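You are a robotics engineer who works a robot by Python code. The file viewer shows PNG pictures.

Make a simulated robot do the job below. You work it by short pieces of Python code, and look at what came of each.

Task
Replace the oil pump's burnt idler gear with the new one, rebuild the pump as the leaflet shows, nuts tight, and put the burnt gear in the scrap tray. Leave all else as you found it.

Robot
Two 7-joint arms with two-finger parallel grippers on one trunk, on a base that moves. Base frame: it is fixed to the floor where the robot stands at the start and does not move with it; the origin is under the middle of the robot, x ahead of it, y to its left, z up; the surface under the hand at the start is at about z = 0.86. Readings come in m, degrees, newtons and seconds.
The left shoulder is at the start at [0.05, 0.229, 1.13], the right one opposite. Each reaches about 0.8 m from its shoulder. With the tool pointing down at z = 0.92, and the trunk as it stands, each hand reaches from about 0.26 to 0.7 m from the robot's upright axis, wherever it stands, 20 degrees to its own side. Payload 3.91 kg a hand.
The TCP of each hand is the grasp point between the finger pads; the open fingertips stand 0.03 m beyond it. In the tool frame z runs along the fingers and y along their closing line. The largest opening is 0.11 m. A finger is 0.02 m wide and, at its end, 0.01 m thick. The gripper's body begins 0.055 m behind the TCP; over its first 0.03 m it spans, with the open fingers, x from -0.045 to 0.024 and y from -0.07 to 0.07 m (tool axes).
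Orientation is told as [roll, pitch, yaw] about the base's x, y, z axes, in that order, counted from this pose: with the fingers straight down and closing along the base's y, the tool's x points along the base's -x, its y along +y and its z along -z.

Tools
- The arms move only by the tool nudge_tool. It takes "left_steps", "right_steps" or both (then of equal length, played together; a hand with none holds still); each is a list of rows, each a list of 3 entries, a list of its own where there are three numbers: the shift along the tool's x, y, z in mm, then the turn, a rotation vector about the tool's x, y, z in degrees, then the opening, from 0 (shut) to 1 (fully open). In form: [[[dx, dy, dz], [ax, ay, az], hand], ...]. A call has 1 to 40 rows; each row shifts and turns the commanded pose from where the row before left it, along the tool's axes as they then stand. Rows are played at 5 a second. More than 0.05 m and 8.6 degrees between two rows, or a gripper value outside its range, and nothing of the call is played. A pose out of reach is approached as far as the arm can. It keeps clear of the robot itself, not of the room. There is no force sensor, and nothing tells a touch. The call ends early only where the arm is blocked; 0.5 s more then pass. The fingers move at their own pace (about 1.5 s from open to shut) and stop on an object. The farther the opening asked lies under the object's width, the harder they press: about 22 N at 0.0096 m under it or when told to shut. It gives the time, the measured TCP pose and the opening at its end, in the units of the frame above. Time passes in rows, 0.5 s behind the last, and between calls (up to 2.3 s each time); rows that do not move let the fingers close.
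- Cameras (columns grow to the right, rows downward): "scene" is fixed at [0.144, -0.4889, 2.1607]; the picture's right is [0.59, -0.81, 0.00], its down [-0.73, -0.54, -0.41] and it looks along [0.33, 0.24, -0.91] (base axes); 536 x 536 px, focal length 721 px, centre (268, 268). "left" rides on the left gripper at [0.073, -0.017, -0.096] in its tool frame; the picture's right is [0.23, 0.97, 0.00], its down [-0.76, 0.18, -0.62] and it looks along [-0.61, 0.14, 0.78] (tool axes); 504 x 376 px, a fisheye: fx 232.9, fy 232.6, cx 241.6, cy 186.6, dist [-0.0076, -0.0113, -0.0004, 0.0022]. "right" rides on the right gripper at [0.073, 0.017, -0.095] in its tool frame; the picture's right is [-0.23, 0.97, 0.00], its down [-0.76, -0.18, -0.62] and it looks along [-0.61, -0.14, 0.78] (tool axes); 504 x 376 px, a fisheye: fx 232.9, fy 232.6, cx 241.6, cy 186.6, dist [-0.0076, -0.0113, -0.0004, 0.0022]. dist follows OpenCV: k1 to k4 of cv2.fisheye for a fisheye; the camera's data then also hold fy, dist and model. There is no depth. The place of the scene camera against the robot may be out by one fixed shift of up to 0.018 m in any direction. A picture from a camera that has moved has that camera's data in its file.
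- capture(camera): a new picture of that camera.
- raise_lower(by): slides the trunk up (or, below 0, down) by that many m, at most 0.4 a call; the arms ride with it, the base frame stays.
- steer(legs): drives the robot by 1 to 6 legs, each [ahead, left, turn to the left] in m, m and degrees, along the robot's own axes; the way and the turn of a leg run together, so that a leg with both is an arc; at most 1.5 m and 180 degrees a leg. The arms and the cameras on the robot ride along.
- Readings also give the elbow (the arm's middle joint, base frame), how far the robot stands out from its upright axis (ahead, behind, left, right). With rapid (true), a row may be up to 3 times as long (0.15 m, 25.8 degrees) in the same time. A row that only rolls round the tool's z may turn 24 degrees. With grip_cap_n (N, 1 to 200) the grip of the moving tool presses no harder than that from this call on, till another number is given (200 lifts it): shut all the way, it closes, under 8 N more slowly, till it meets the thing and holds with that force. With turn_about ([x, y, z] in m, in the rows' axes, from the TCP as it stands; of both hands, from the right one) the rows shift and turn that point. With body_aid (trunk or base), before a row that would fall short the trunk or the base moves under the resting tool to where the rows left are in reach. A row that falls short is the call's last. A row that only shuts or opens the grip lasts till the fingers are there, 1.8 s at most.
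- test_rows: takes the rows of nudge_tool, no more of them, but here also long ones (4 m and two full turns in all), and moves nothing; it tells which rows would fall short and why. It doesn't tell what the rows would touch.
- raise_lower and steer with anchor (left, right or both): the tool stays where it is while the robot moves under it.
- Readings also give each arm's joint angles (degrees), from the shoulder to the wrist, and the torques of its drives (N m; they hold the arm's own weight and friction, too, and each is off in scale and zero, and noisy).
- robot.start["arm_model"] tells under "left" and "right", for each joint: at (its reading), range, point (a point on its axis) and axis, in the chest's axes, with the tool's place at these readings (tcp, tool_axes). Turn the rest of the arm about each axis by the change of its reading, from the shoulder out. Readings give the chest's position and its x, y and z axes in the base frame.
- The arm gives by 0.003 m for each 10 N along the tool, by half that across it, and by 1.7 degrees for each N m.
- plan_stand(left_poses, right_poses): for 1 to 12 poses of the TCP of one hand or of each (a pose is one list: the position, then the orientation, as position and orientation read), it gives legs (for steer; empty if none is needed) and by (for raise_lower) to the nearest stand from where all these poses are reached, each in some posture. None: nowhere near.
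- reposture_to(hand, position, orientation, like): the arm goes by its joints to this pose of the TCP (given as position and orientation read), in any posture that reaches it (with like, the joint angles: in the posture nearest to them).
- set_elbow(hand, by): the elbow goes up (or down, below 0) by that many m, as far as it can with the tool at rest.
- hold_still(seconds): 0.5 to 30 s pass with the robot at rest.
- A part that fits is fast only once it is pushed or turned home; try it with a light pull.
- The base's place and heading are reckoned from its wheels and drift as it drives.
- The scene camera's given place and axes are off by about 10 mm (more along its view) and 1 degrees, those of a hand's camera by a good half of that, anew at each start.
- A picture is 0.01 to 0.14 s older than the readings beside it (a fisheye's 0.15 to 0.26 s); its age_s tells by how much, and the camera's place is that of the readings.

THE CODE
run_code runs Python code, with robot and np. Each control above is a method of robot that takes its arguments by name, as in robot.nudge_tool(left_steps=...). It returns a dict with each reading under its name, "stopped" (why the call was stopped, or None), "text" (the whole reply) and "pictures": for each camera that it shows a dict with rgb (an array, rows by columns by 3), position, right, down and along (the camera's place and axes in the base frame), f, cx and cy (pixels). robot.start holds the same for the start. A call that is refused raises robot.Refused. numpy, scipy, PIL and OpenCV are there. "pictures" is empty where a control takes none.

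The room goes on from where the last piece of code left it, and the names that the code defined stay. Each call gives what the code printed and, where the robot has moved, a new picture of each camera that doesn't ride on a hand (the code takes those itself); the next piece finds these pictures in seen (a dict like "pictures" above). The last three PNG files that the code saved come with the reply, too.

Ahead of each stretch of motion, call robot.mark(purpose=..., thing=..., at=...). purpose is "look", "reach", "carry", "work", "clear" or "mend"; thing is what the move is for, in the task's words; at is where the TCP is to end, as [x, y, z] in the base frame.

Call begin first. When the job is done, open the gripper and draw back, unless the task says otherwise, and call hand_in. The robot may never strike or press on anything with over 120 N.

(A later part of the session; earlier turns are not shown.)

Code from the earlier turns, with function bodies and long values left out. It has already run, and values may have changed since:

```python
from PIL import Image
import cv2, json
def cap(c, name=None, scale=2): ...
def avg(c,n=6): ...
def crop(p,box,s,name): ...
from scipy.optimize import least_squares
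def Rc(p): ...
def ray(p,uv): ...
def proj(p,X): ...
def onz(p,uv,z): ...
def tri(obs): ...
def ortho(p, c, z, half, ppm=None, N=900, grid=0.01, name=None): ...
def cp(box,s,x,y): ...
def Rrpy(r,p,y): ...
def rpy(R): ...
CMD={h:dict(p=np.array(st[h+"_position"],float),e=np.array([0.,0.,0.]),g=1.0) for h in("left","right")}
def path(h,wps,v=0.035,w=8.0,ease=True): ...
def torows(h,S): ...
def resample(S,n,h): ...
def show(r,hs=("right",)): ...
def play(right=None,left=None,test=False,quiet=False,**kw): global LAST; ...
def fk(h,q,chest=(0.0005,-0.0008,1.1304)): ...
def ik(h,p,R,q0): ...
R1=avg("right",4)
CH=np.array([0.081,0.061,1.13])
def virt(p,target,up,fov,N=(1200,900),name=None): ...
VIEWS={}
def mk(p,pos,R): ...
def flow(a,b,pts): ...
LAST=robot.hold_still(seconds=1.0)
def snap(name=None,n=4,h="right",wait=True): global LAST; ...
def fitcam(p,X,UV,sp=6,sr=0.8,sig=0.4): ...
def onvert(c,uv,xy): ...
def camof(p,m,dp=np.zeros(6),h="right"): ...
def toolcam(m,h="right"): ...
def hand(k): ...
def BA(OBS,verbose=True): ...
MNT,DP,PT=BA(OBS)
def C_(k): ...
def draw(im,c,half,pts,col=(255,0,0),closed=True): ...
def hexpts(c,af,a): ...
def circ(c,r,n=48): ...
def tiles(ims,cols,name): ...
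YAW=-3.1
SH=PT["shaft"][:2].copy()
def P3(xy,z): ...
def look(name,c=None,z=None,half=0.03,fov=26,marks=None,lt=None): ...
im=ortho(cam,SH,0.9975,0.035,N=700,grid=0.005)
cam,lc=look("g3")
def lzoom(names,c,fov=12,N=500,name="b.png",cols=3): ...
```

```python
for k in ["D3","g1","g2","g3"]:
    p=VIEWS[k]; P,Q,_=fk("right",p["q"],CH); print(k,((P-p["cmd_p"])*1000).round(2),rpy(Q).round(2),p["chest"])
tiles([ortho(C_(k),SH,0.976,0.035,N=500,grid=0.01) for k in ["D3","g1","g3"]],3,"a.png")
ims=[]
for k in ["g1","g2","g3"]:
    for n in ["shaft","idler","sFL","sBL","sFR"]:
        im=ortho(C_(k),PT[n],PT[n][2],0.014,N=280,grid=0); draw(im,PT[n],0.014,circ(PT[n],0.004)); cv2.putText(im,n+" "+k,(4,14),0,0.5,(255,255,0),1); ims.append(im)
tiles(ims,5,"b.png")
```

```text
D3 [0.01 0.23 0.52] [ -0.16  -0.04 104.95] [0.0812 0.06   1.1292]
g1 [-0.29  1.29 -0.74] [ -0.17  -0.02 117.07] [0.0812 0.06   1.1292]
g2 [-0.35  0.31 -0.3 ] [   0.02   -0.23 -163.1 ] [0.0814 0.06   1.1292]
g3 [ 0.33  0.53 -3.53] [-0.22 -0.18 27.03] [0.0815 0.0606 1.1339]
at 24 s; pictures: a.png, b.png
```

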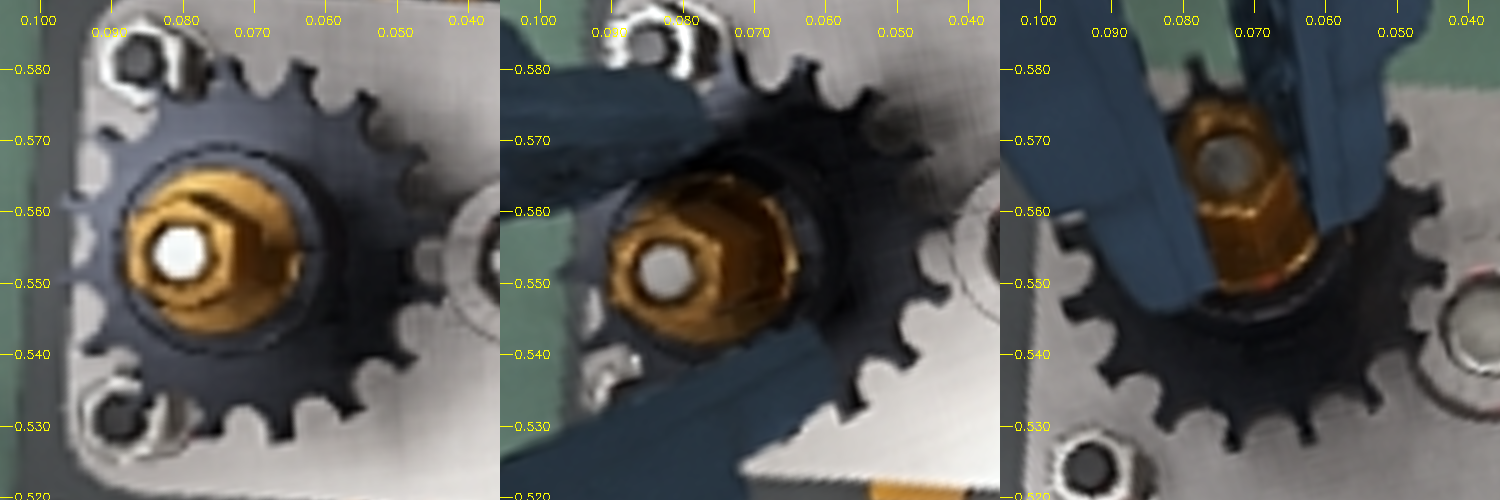

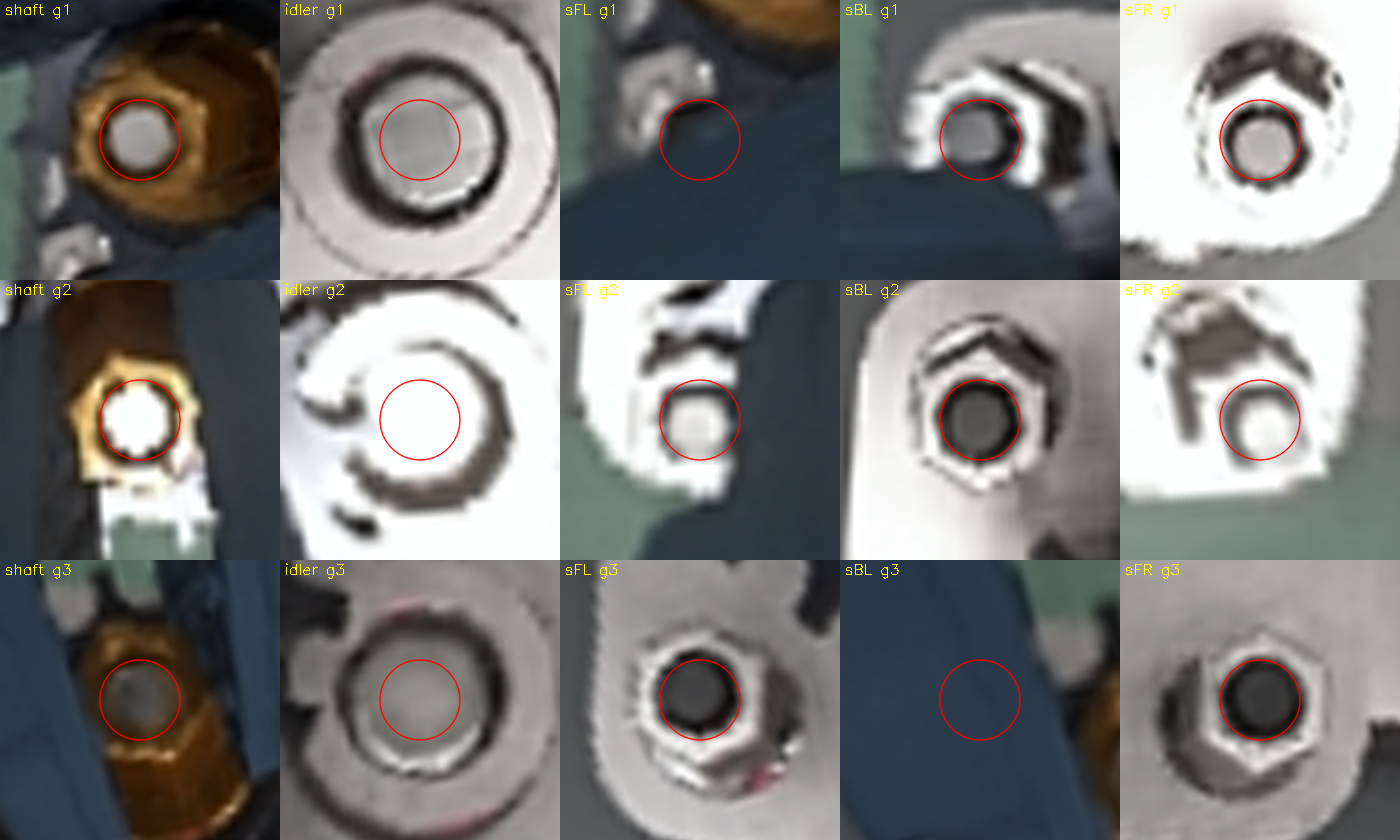

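```python
def polar(cam,c,z,r0,r1,N=1440,M=110):
    th=np.radians(np.arange(N)*360/N-180); rr=np.linspace(r1,r0,M)
    X=np.stack([c[0]+rr[:,None]*np.cos(th),c[1]+rr[:,None]*np.sin(th),np.full((M,N),z)],-1); uv=proj(cam,X).astype(np.float32)
    im=cv2.remap(cam["rgb"],uv[...,0],uv[...,1],cv2.INTER_CUBIC)
    for a in range(0,360,20): cv2.line(im,(int(a*N/360),0),(int(a*N/360),10),(255,255,0),1); cv2.putText(im,str(a-180),(int(a*N/360)+2,12),0,0.4,(255,0,0),1)
    return im
tiles([polar(C_(k),SH,0.974,0.018,0.034) for k in ["A","B","C","D3","g1","g2","g3"]],1,"a.png")
lzoom(["g1","g2","g3"],P3(SH,0.975),14,N=500)
```

```text
at 24 s; pictures: a.png, b.png
```

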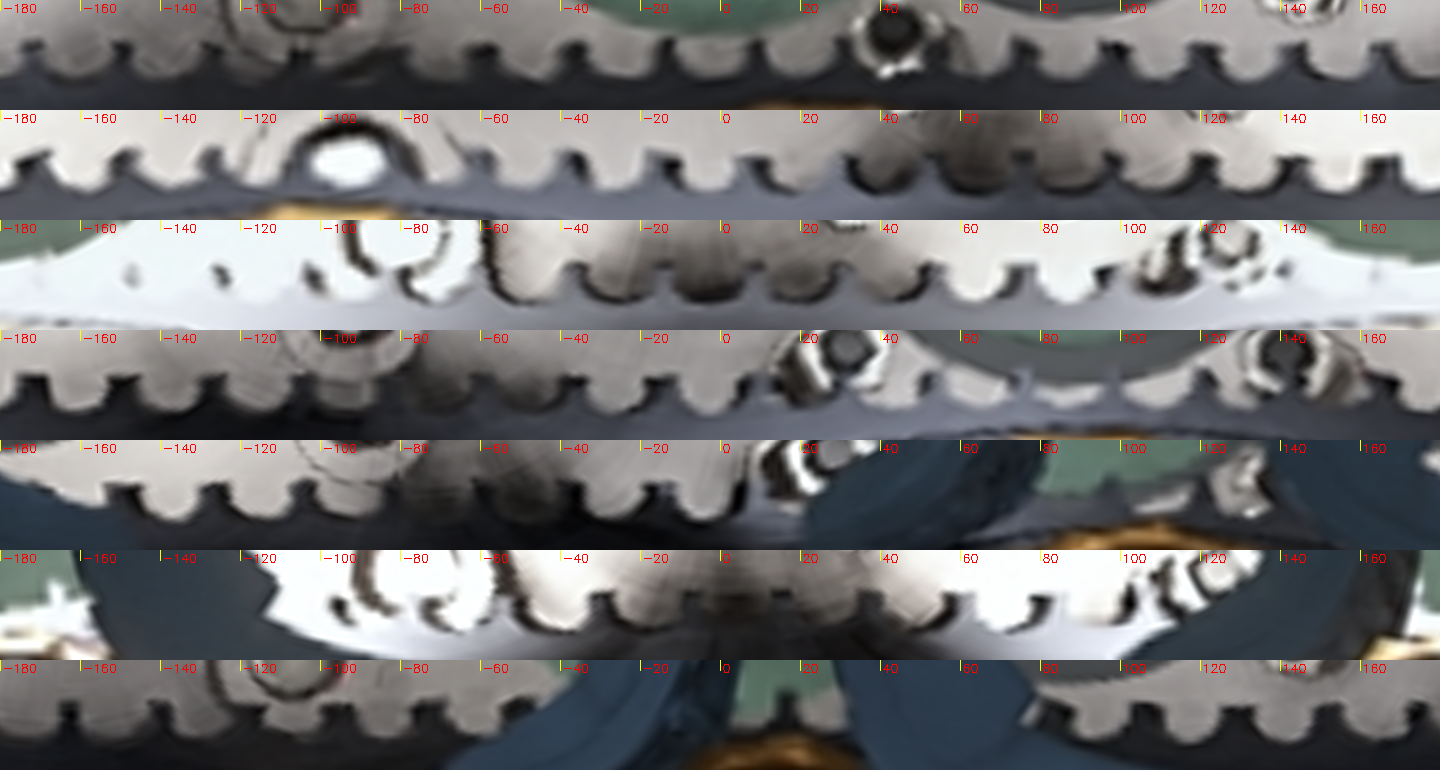

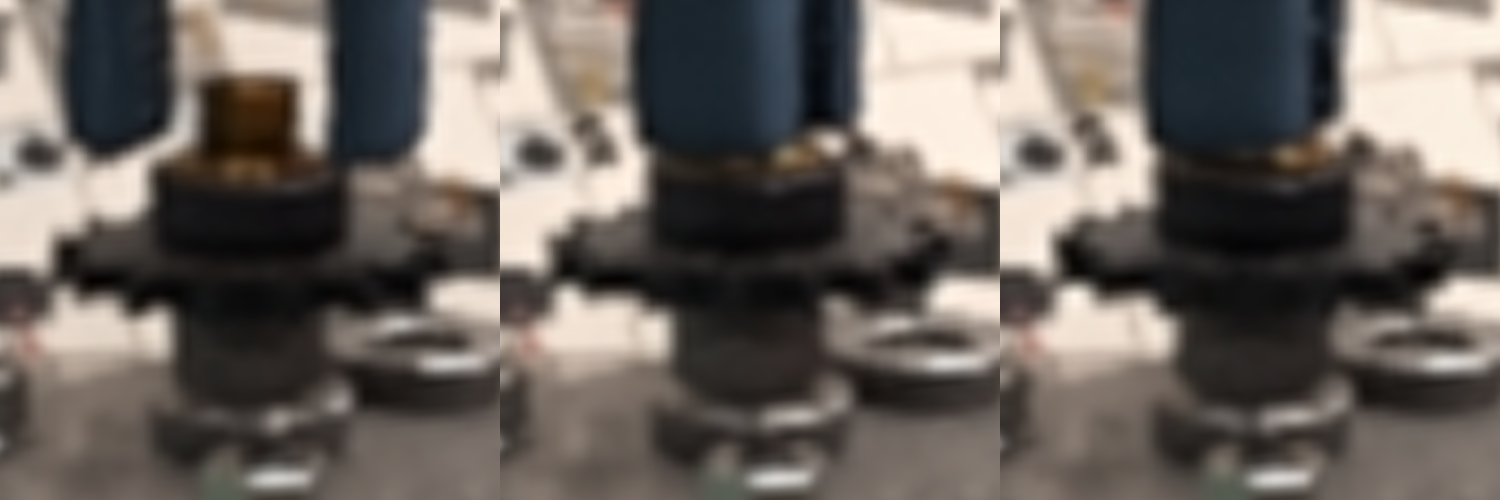

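```python
def regrip(xy,z,yaw,op=0.19):
    return path("right",[(None,None,op),(None,(0,0,yaw),op),(P3(xy,z),None,op),(None,None,0.0)])
play(right=regrip(SH,1.0215,YAW-270))
play(right=path("right",[(P3(SH,1.0225),None,0.0),(None,(0,0,YAW+30),0.0)]))
cam,lc=look("g4")
tiles([polar(C_(k),SH,0.974,0.018,0.034) for k in ["D3","g3","g4"]],1,"b.png")
lzoom(["g1","g3","g4"],P3(SH,0.985),12,name="c.png")
```

```text
right t 28.6 pos [0.5549, 0.0696, 1.023] err mm [ 0.2 -1.   1.5] ori [0.0, 0.0, 86.8] cmd [   0.     0.  -273.1] w 0.0126 
   q [114.6, 8.4, -108.7, 80.3, -63.2, 80.6, 159.0] tq [12.47, 0.94, 7.62, -3.16, 0.11, 0.21, -0.05]  
right t 31.8 pos [0.554, 0.0705, 1.0221] err mm [-0.7 -0.1 -0.4] ori [-0.1, -0.2, 27.0] cmd [ 0.   0.  26.9] w 0.0126 
   q [99.1, 10.4, -87.2, 80.4, -82.1, 95.8, -136.3] tq [13.27, 0.16, 8.16, -1.2, 0.12, 0.15, -0.06]  
right t 32.3 pos [0.554, 0.0705, 1.0221] err mm [-0.7 -0.1 -0.4] ori [-0.2, -0.2, 27.0] cmd [ 0.   0.  26.9] w 0.0126 
   q [99.1, 10.4, -87.2, 80.4, -82.1, 95.8, -136.3] tq [13.32, 0.41, 8.03, -1.04, 0.14, 0.09, 0.0]
at 32 s; pictures: scene, a.png, b.png, c.png
```

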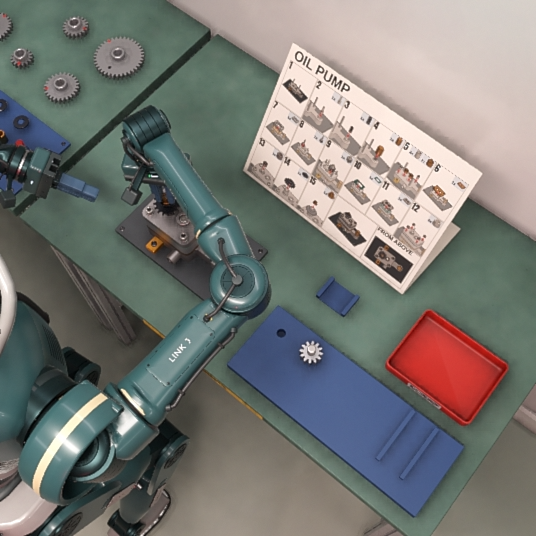

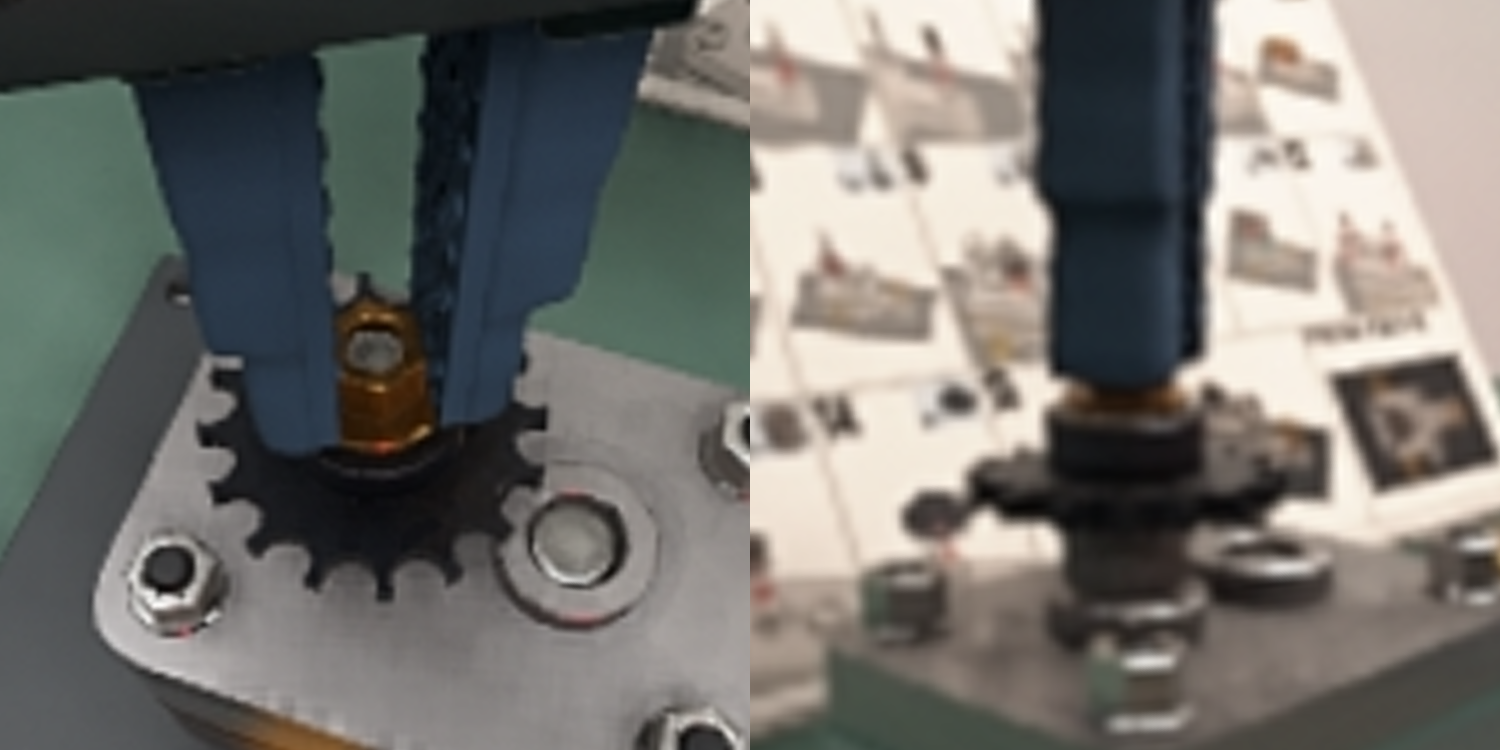

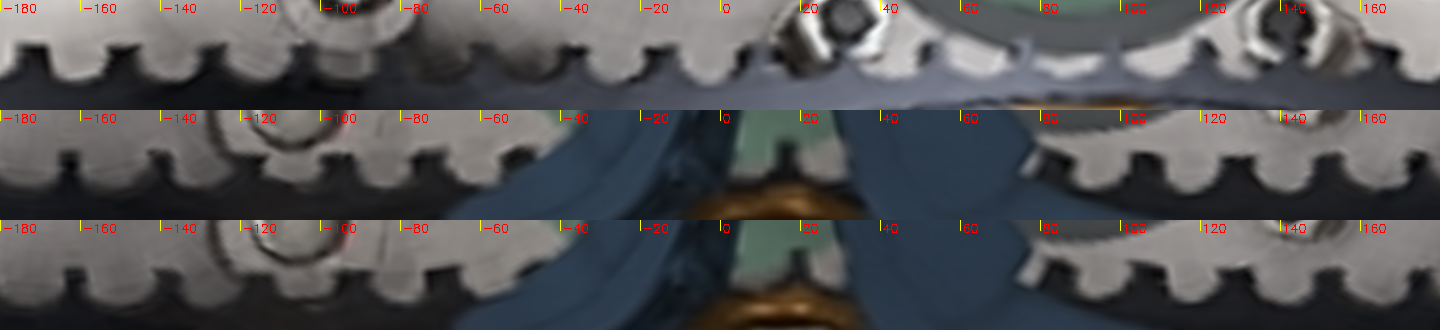

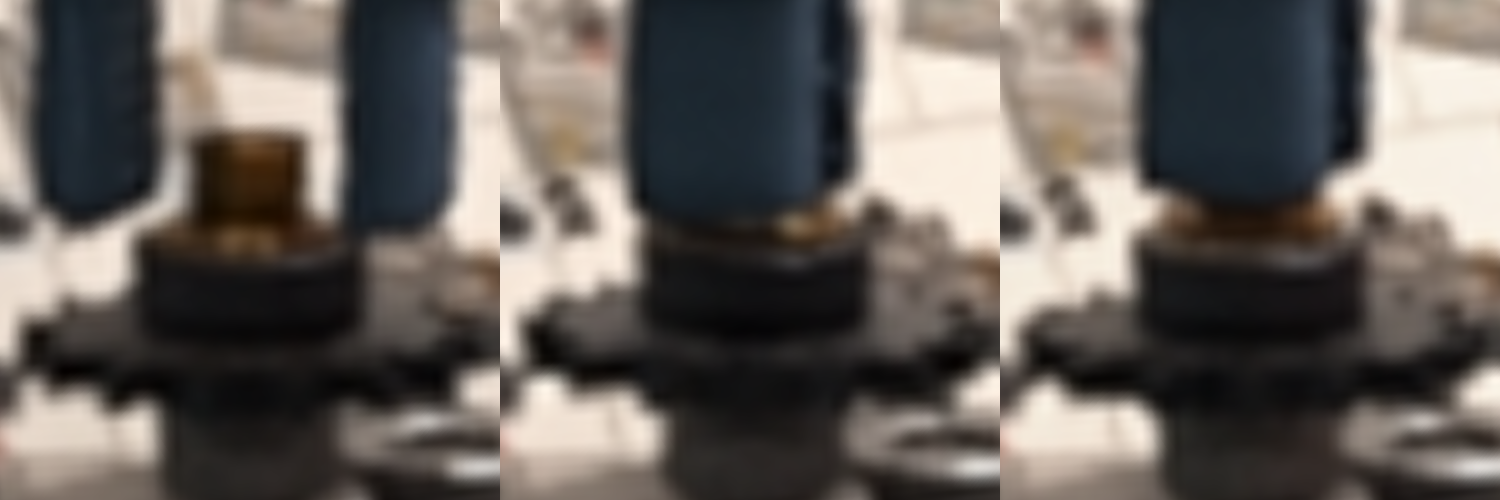

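```python
play(right=path("right",[(P3(SH,1.0258),None,0.0)]))
cam,lc=look("g5")
lzoom(["g3","g4","g5"],P3(SH,0.985),12,name="c.png")
```

```text
right t 32.7 pos [0.5541, 0.0705, 1.0222] err mm [-0.6 -0.1 -3.6] ori [0.0, -0.1, 26.8] cmd [ 0.   0.  26.9] w 0.0126 
   q [99.2, 10.4, -87.2, 80.4, -82.0, 95.9, -136.3] tq [16.4, 1.35, 11.06, -1.69, 0.19, 0.27, 0.06]  
right t 33.2 pos [0.5542, 0.0709, 1.023] err mm [-0.5  0.3 -2.8] ori [0.0, 0.0, 26.7] cmd [ 0.   0.  26.9] w 0.0126 
   q [99.2, 10.3, -87.2, 80.2, -81.9, 95.9, -136.3] tq [16.7, 0.95, 11.44, -1.87, 0.07, 0.17, -0.05]
at 33 s; pictures: scene, a.png, c.png
```

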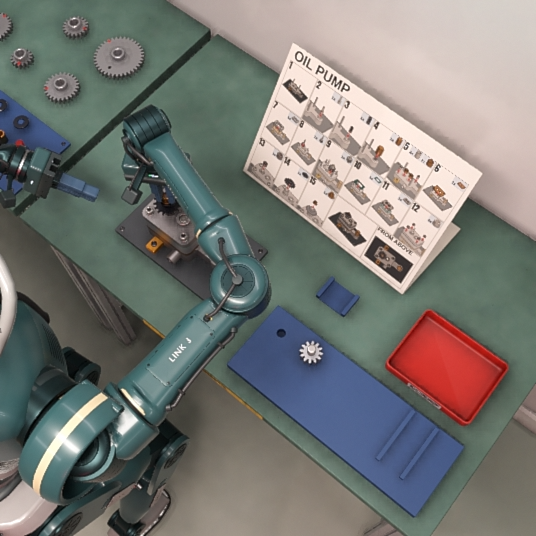

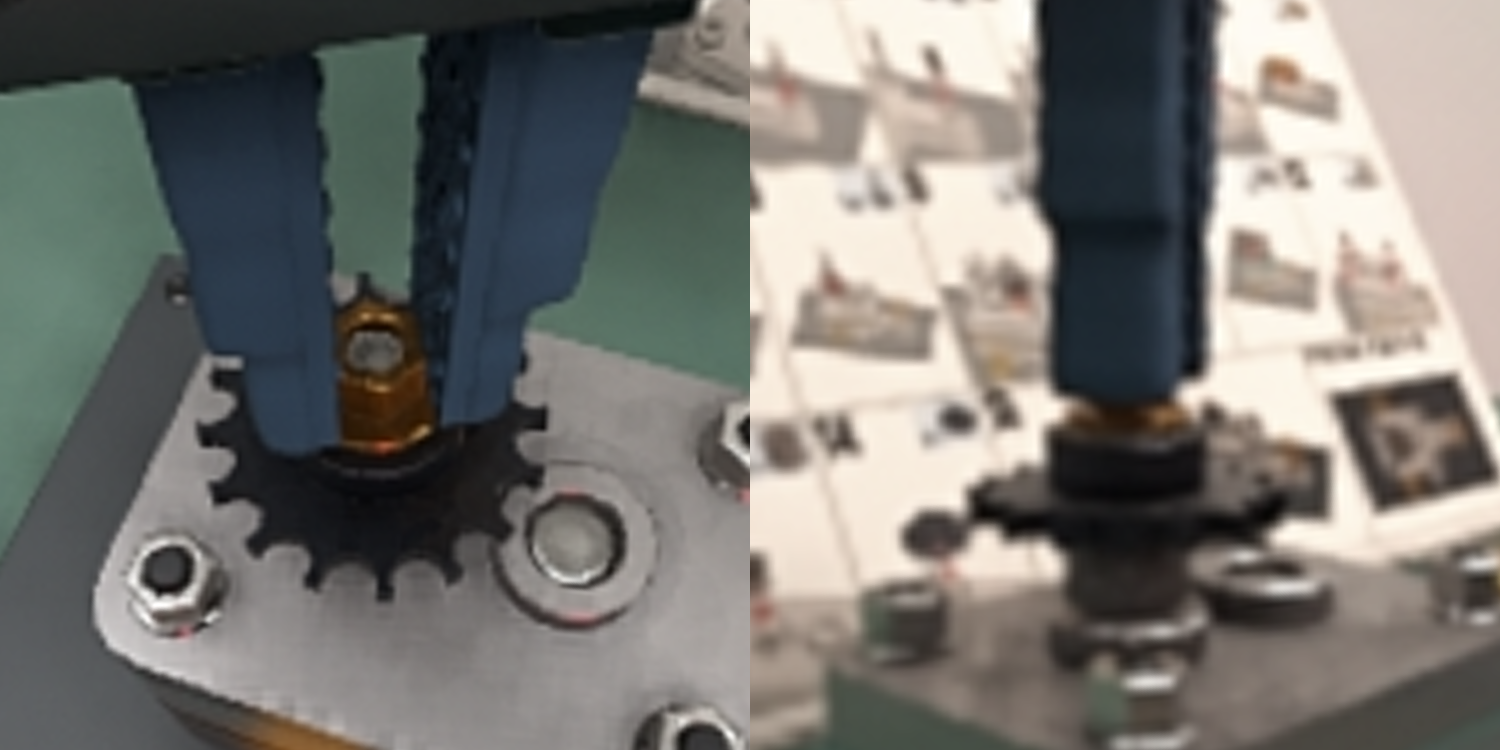

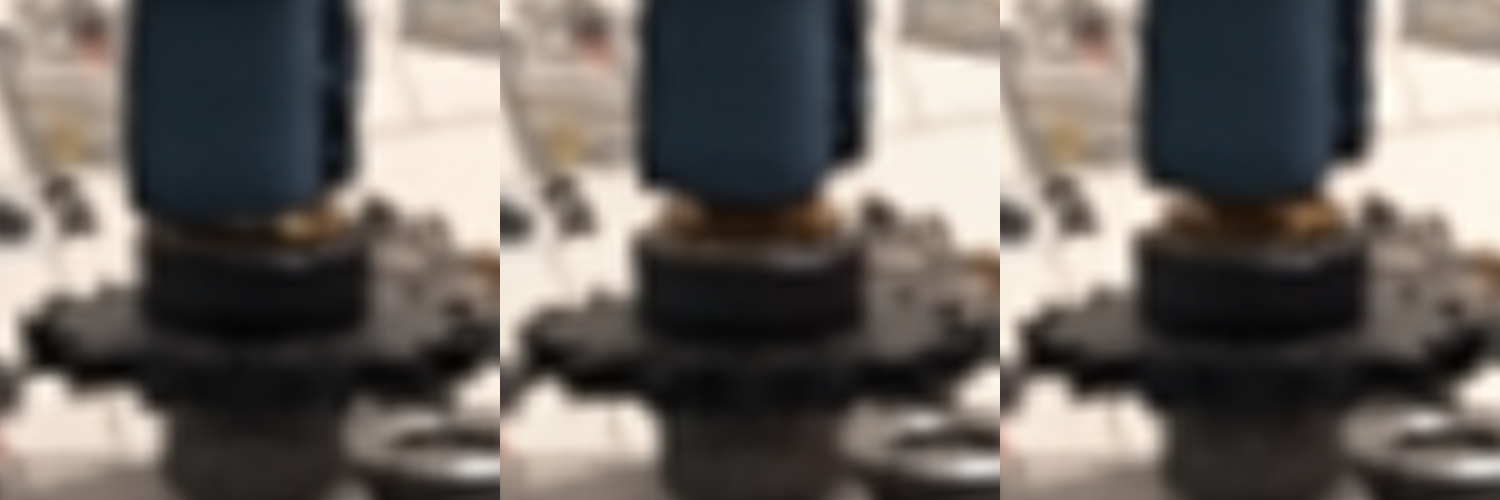

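```python
def unscrew_stroke(xy,z,y0,y1,lift=0.0038,op=0.19):
    S=path("right",[(P3(xy,z),None,op),(None,(0,0,y0),op),(None,None,0.0),(P3(xy,z+lift),None,0.0),(None,(0,0,y1),0.0)])
    return play(right=S)
unscrew_stroke(SH,1.0228,YAW-270,YAW+30)
cam,lc=look("g6")
lzoom(["g1","g5","g6"],P3(SH,0.99),12,name="c.png")
```

```text
right t 40.1 pos [0.5544, 0.0704, 1.0245] err mm [-0.3 -0.2 -2.1] ori [0.0, 0.3, 26.9] cmd [ 0.   0.  26.9] w 0.0126 
   q [99.0, 10.1, -86.7, 79.7, -82.0, 96.5, -136.7] tq [18.43, 1.2, 13.24, -2.17, -0.1, 0.04, 0.0]  
right t 40.6 pos [0.5544, 0.0704, 1.0245] err mm [-0.3 -0.2 -2.1] ori [0.0, 0.3, 26.8] cmd [ 0.   0.  26.9] w 0.0126 
   q [99.0, 10.1, -86.7, 79.7, -81.9, 96.5, -136.5] tq [19.06, 1.5, 13.05, -1.95, -0.13, -0.02, 0.03]
at 41 s; pictures: scene, a.png, c.png
```

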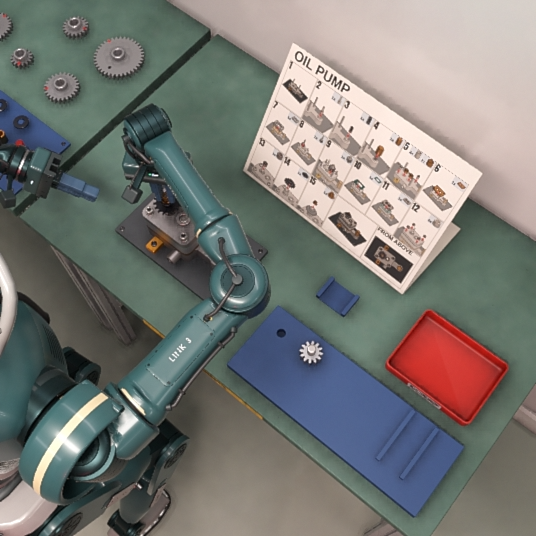

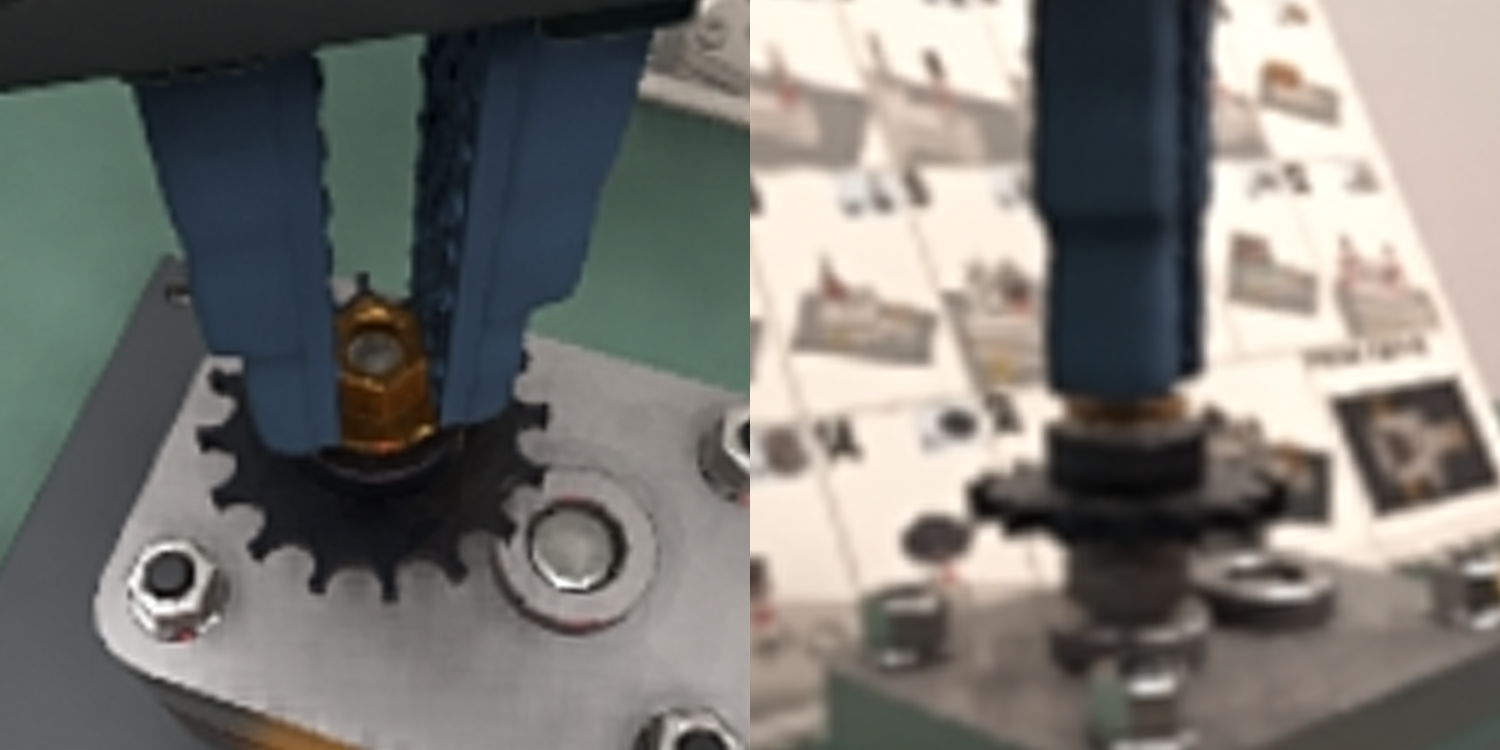

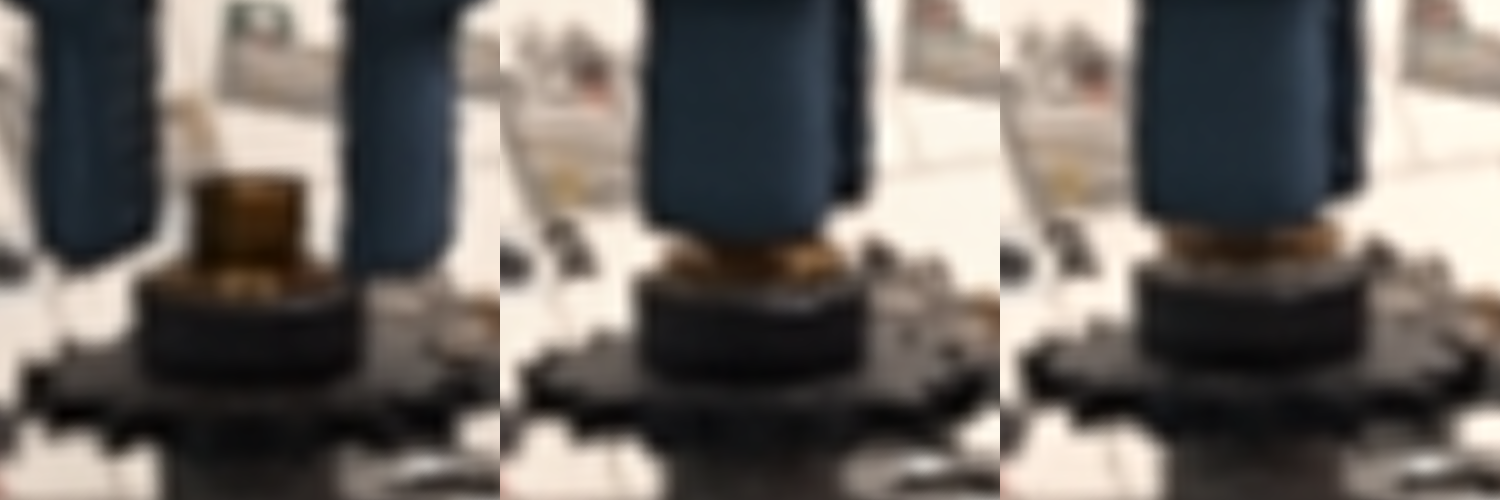

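```python
unscrew_stroke(SH,1.0236,YAW-270,YAW+30,lift=0.0038)
cam,lc=look("g7")
lzoom(["g1","g6","g7"],P3(SH,0.99),12,name="c.png")
tiles([polar(C_(k),SH,0.974,0.018,0.034) for k in ["g3","g4","g6","g7"]],1,"b.png")
```

```text
right t 47.3 pos [0.5553, 0.0712, 1.0246] err mm [ 0.6  0.6 -2.8] ori [-0.2, 0.2, 27.1] cmd [ 0.   0.  26.9] w 0.0126 
   q [98.7, 9.9, -85.8, 79.4, -82.6, 97.3, -136.7] tq [16.5, 1.48, 11.89, -1.41, -0.05, -0.06, -0.06]  
right t 47.8 pos [0.5553, 0.0711, 1.0246] err mm [ 0.6  0.5 -2.8] ori [-0.1, 0.1, 27.1] cmd [ 0.   0.  26.9] w 0.0126 
   q [98.7, 9.9, -85.8, 79.5, -82.6, 97.2, -136.6] tq [17.03, 1.5, 11.67, -1.23, -0.01, 0.04, 0.03]
at 48 s; pictures: scene, a.png, c.png, b.png
```

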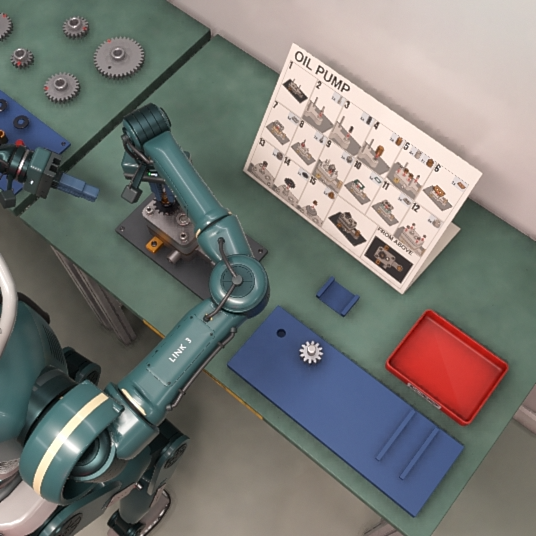

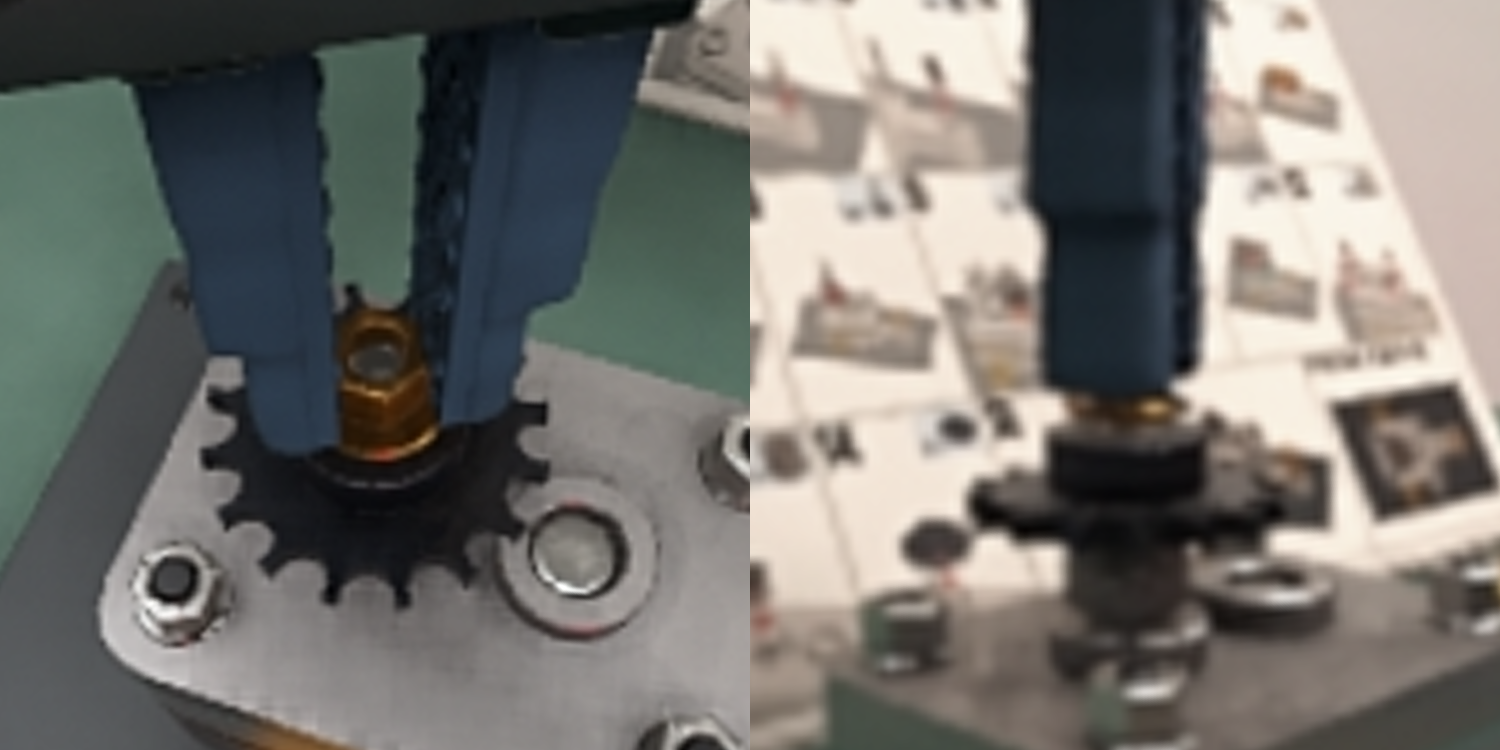

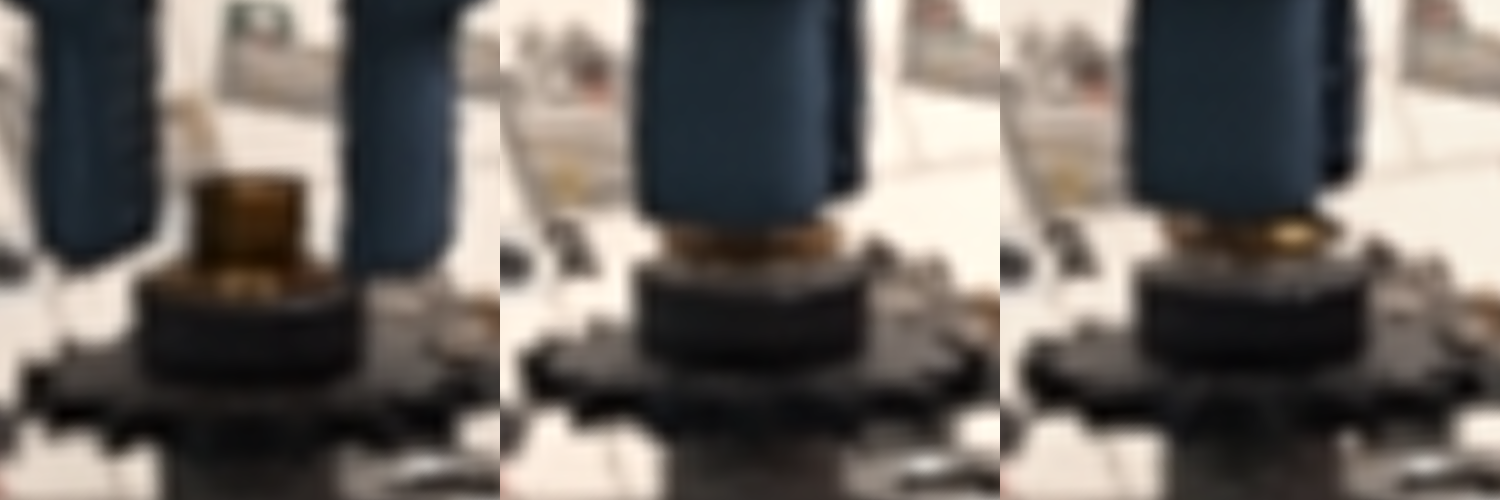

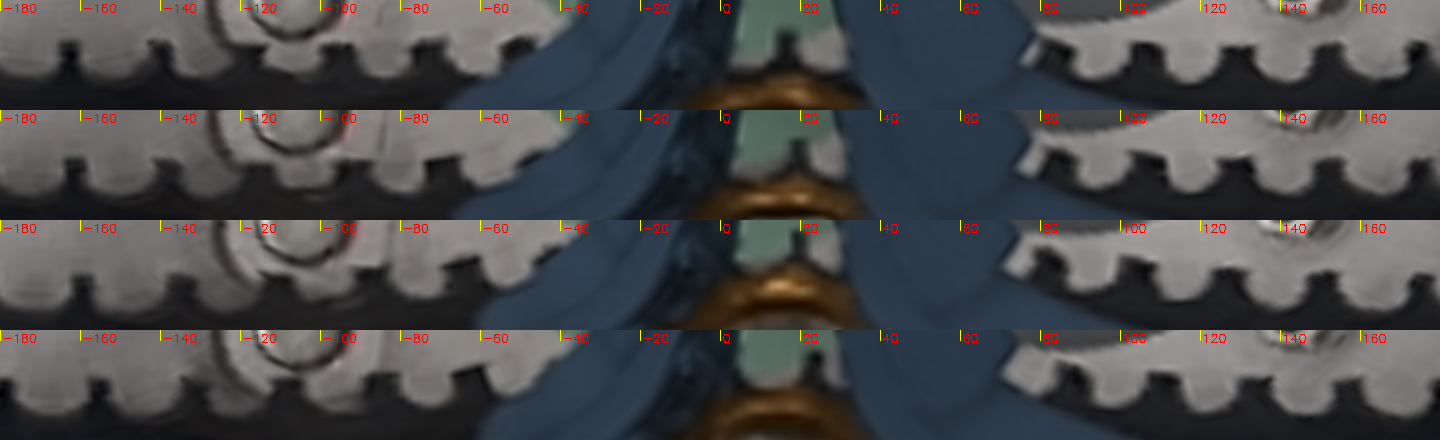

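```python
def fitdp(k,X,UV,sig=0.25,sp=2.0,sr=0.15):
    p=VIEWS[k]
    s=least_squares(lambda x:np.r_[x[:3]/sp,x[3:]/sr,((proj(camof(p,MNT["right"],x),X)-UV)/sig).ravel()],np.zeros(6),loss="soft_l1")
    return s.x,(proj(camof(p,MNT["right"],s.x),X)-UV)
def track(ref,new,X):
    X=np.array(X); uv=proj(C_(ref),X); ok=(uv[:,1]>8)&(uv[:,0]>60)&(uv[:,0]<440); X=X[ok]; uv=uv[ok]
    q=flow(VIEWS[ref],VIEWS[new],uv); return fitdp(new,X,q)
print({n:proj(C_("g3"),PT[n]).round(0).tolist() for n in PT})
XS=[PT[n] for n in ["sFL","sFR","kF","cFL","cFR","cap"]]
for k in ["g4","g5","g6","g7"]:
    d,res=track("g3",k,XS); print(k,d.round(2),"true z",VIEWS[k]["cmd_p"][2]+d[2]/1000,np.abs(res).max().round(2))
crop(VIEWS["g7"],(0,0,504,376),2,"a.png")
```

```text
{'cBL': [288.0, 158.0], 'cBR': [102.0, 116.0], 'cFL': [333.0, 59.0], 'cFR': [113.0, 8.0], 'cap': [108.0, 84.0], 'idler': [200.0, 107.0], 'kB': [230.0, 141.0], 'kF': [262.0, 43.0], 'sBL': [264.0, 158.0], 'sBR': [162.0, 133.0], 'sFL': [289.0, 97.0], 'sFR': [172.0, 67.0], 'shaft': [246.0, 146.0]}
g4 [-1.23 -0.77  1.35  0.07 -0.05 -0.15] true z 1.0238509395006625 1.33
g5 [-1.1  -0.84 -1.95  0.05  0.04 -0.21] true z 1.023845171484449 0.31
g6 [-0.59 -0.49 -1.35  0.09  0.16 -0.06] true z 1.0252457357167077 3.76
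g7 [-0.42  0.1  -0.89 -0.02  0.03 -0.06] true z 1.0265128796163214 0.58
at 48 s; pictures: a.png
```

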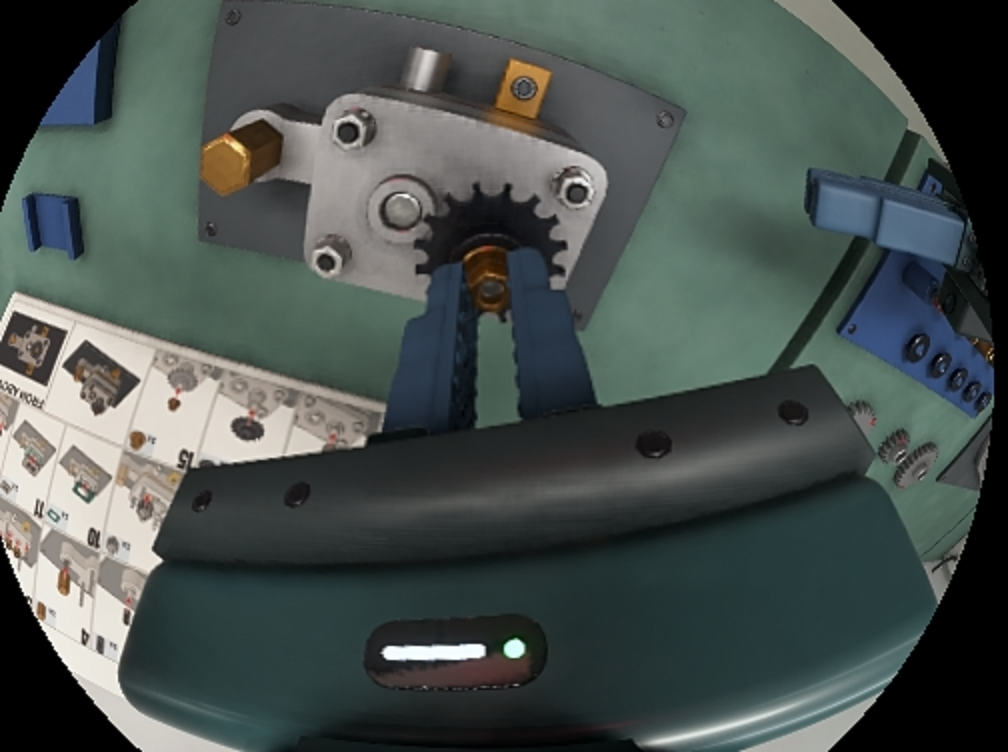

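```python
XS=[PT[n] for n in ["sFL","sFR","sBR","kF","cFL","cBR","cap"]]
z=1.0246; tot=1170; ref="g7"; DP["g7"]=np.array([-0.42,0.1,-0.89,-0.02,0.03,-0.06])
for i in range(3):
    r=unscrew_stroke(SH,z,YAW-270,YAW+30,lift=0.005); tot+=300
    k="gs%d"%tot; snap(k); d,res=track(ref,k,XS); print(tot,"dz",d.round(2),np.abs(res).max().round(2),LAST["right_joint torques"][:3])
    if d[2]>-0.6 or r["stopped"]: break
    z+=0.00104
cam,lc=look("g8")
lzoom(["g1","g7","g8"],P3(SH,0.99),12,name="c.png")
```

```text
right t 54.7 pos [0.5549, 0.0692, 1.0291] err mm [ 0.2 -1.4 -0.5] ori [0.1, -0.2, 27.1] cmd [ 0.   0.  26.9] w 0.0126 
   q [98.9, 10.2, -85.8, 79.8, -82.4, 96.9, -136.7] tq [14.92, 0.92, 9.08, -1.44, 0.2, 0.2, -0.04]  
1470 dz [-0.86 -0.82  0.36  0.22 -0.04 -0.1 ] 1.61 [14.02, 0.43, 9.11]
right t 55.7 pos [0.5543, 0.0703, 1.0284] err mm [-0.4 -0.3 -1.2] ori [0.1, 0.0, 27.0] cmd [ 0.   0.  26.9] w 0.0126 
   q [98.8, 10.2, -85.9, 79.8, -82.3, 97.0, -136.5] tq [14.28, 0.62, 9.29, -1.05, 0.16, 0.12, -0.04]
at 56 s; pictures: scene, a.png, c.png
```

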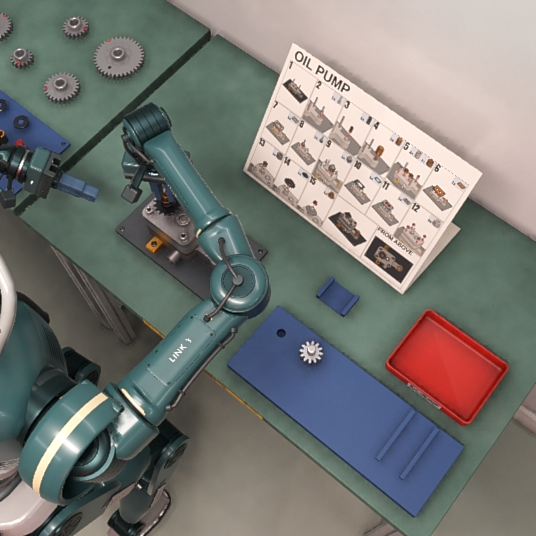

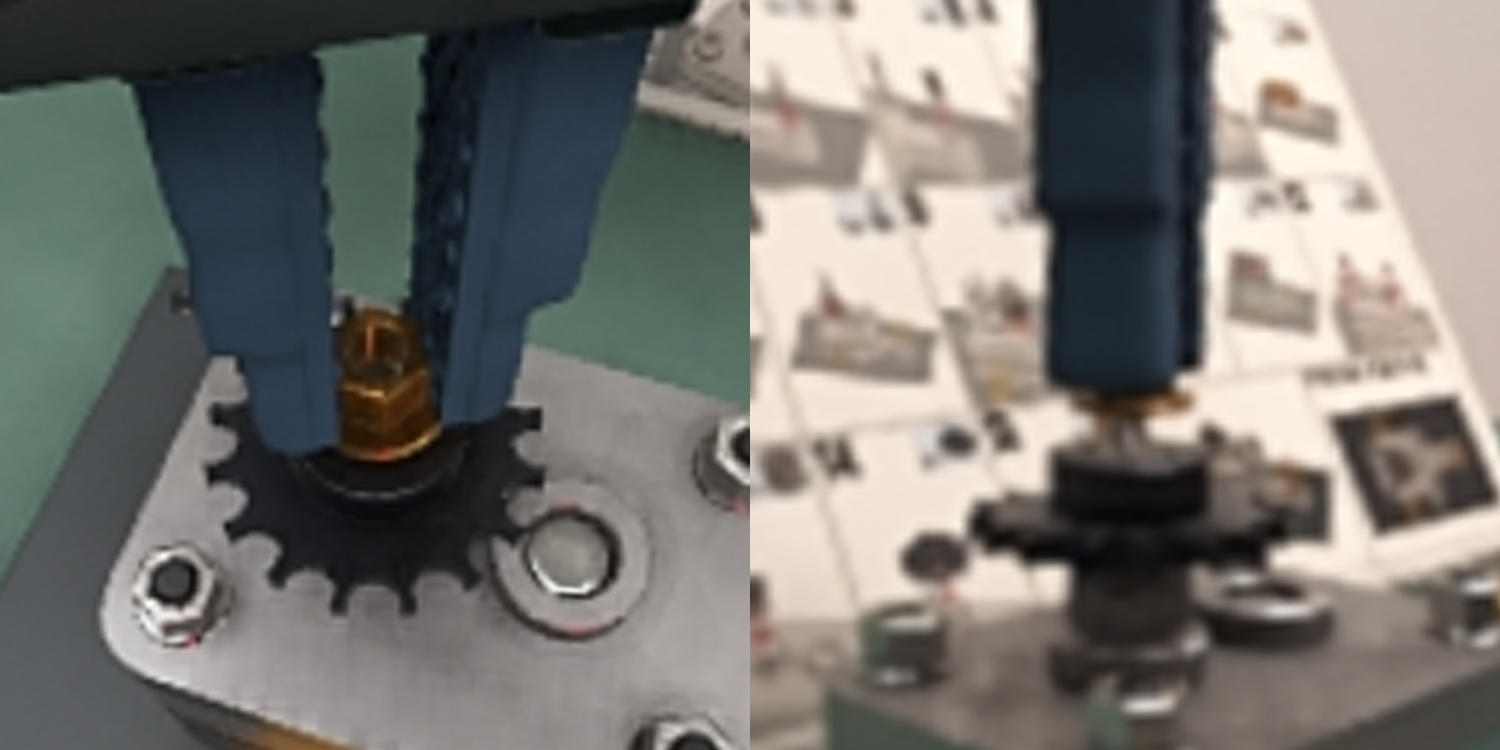

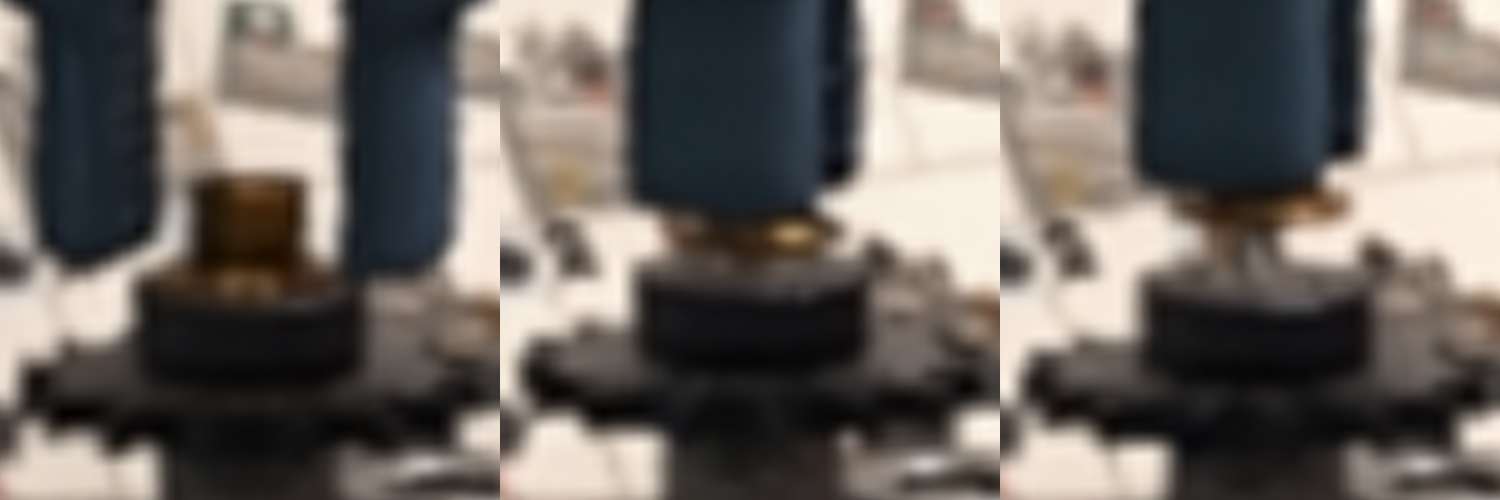

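```python
R1["cmd_p"]=np.array([0.6071,-0.1827,1.0643]); R1["cmd_e"]=np.zeros(3); VIEWS["R1"]=R1
hole=tri([(C_("R0"),cp((140,30),6,633,182)),(C_("A"),cp((0,0),2,142,208)),(C_("C"),cp((0,0),3,1323,331))]); print(hole)
print(tri([(C_("R0"),cp((140,30),6,633,182)),(C_("R1"),cp((0,0),2,359,28))]))
gtop=tri([(C_("R0"),cp((140,30),6,245,297)),(C_("A"),cp((0,0),2,64,259)),(C_("C"),cp((0,0),3,1439,375))]); print(gtop)
LCam=lambda k: camof(VIEWS["L"+k],MNT["left"],DP["LD"],"left")
def lside(k,c,half=0.03,N=800,step=0.005):
    cam=LCam(k); o=np.array(cam["position"]); d=np.array(c[:2])-o[:2]; d/=np.linalg.norm(d); rt=np.array([d[1],-d[0],0]); s=2*half/N
    ii,jj=np.mgrid[0:N,0:N]; X=np.array(c)+((jj+.5)*s-half)[...,None]*rt+(half-(ii+.5)*s)[...,None]*np.array([0,0,1.])
    uv=proj(cam,X).astype(np.float32); im=cv2.remap(cam["rgb"],uv[...,0],uv[...,1],cv2.INTER_CUBIC)
    im=(255*(im/255.)**0.7).astype(np.uint8)
    for g in np.arange(np.ceil((c[2]-half)/step),(c[2]+half)/step):
        i=int((c[2]+half-g*step)/s); cv2.line(im,(0,i),(12,i),(0,0,255),1); cv2.line(im,(N//2-4,i),(N//2+4,i),(255,0,0),1); cv2.putText(im,"%.3f"%(g*step),(14,i+4),0,0.45,(0,0,255),1)
    return im
tiles([lside("g1",P3(SH,0.975),0.035,750),lside("g8",P3(SH,0.975),0.035,750)],2,"a.png")
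ortho(C_("R0"),(0.5,-0.40),hole[0][2],0.24,N=1200,grid=0.02,name="b.png");
```

```text
(array([ 0.4988, -0.2336,  0.8822]), [array([0.1, 0.7]), array([-0.3, -0.3]), array([-0.3,  0. ])])
(array([ 0.4992, -0.2338,  0.8745]), [array([-0.2,  0.2]), array([ 0.2, -0.2])])
(array([ 0.4948, -0.3023,  0.926 ]), [array([0.1, 1.4]), array([-0.6, -0.2]), array([-0.6,  0. ])])
at 56 s; pictures: a.png, b.png
```

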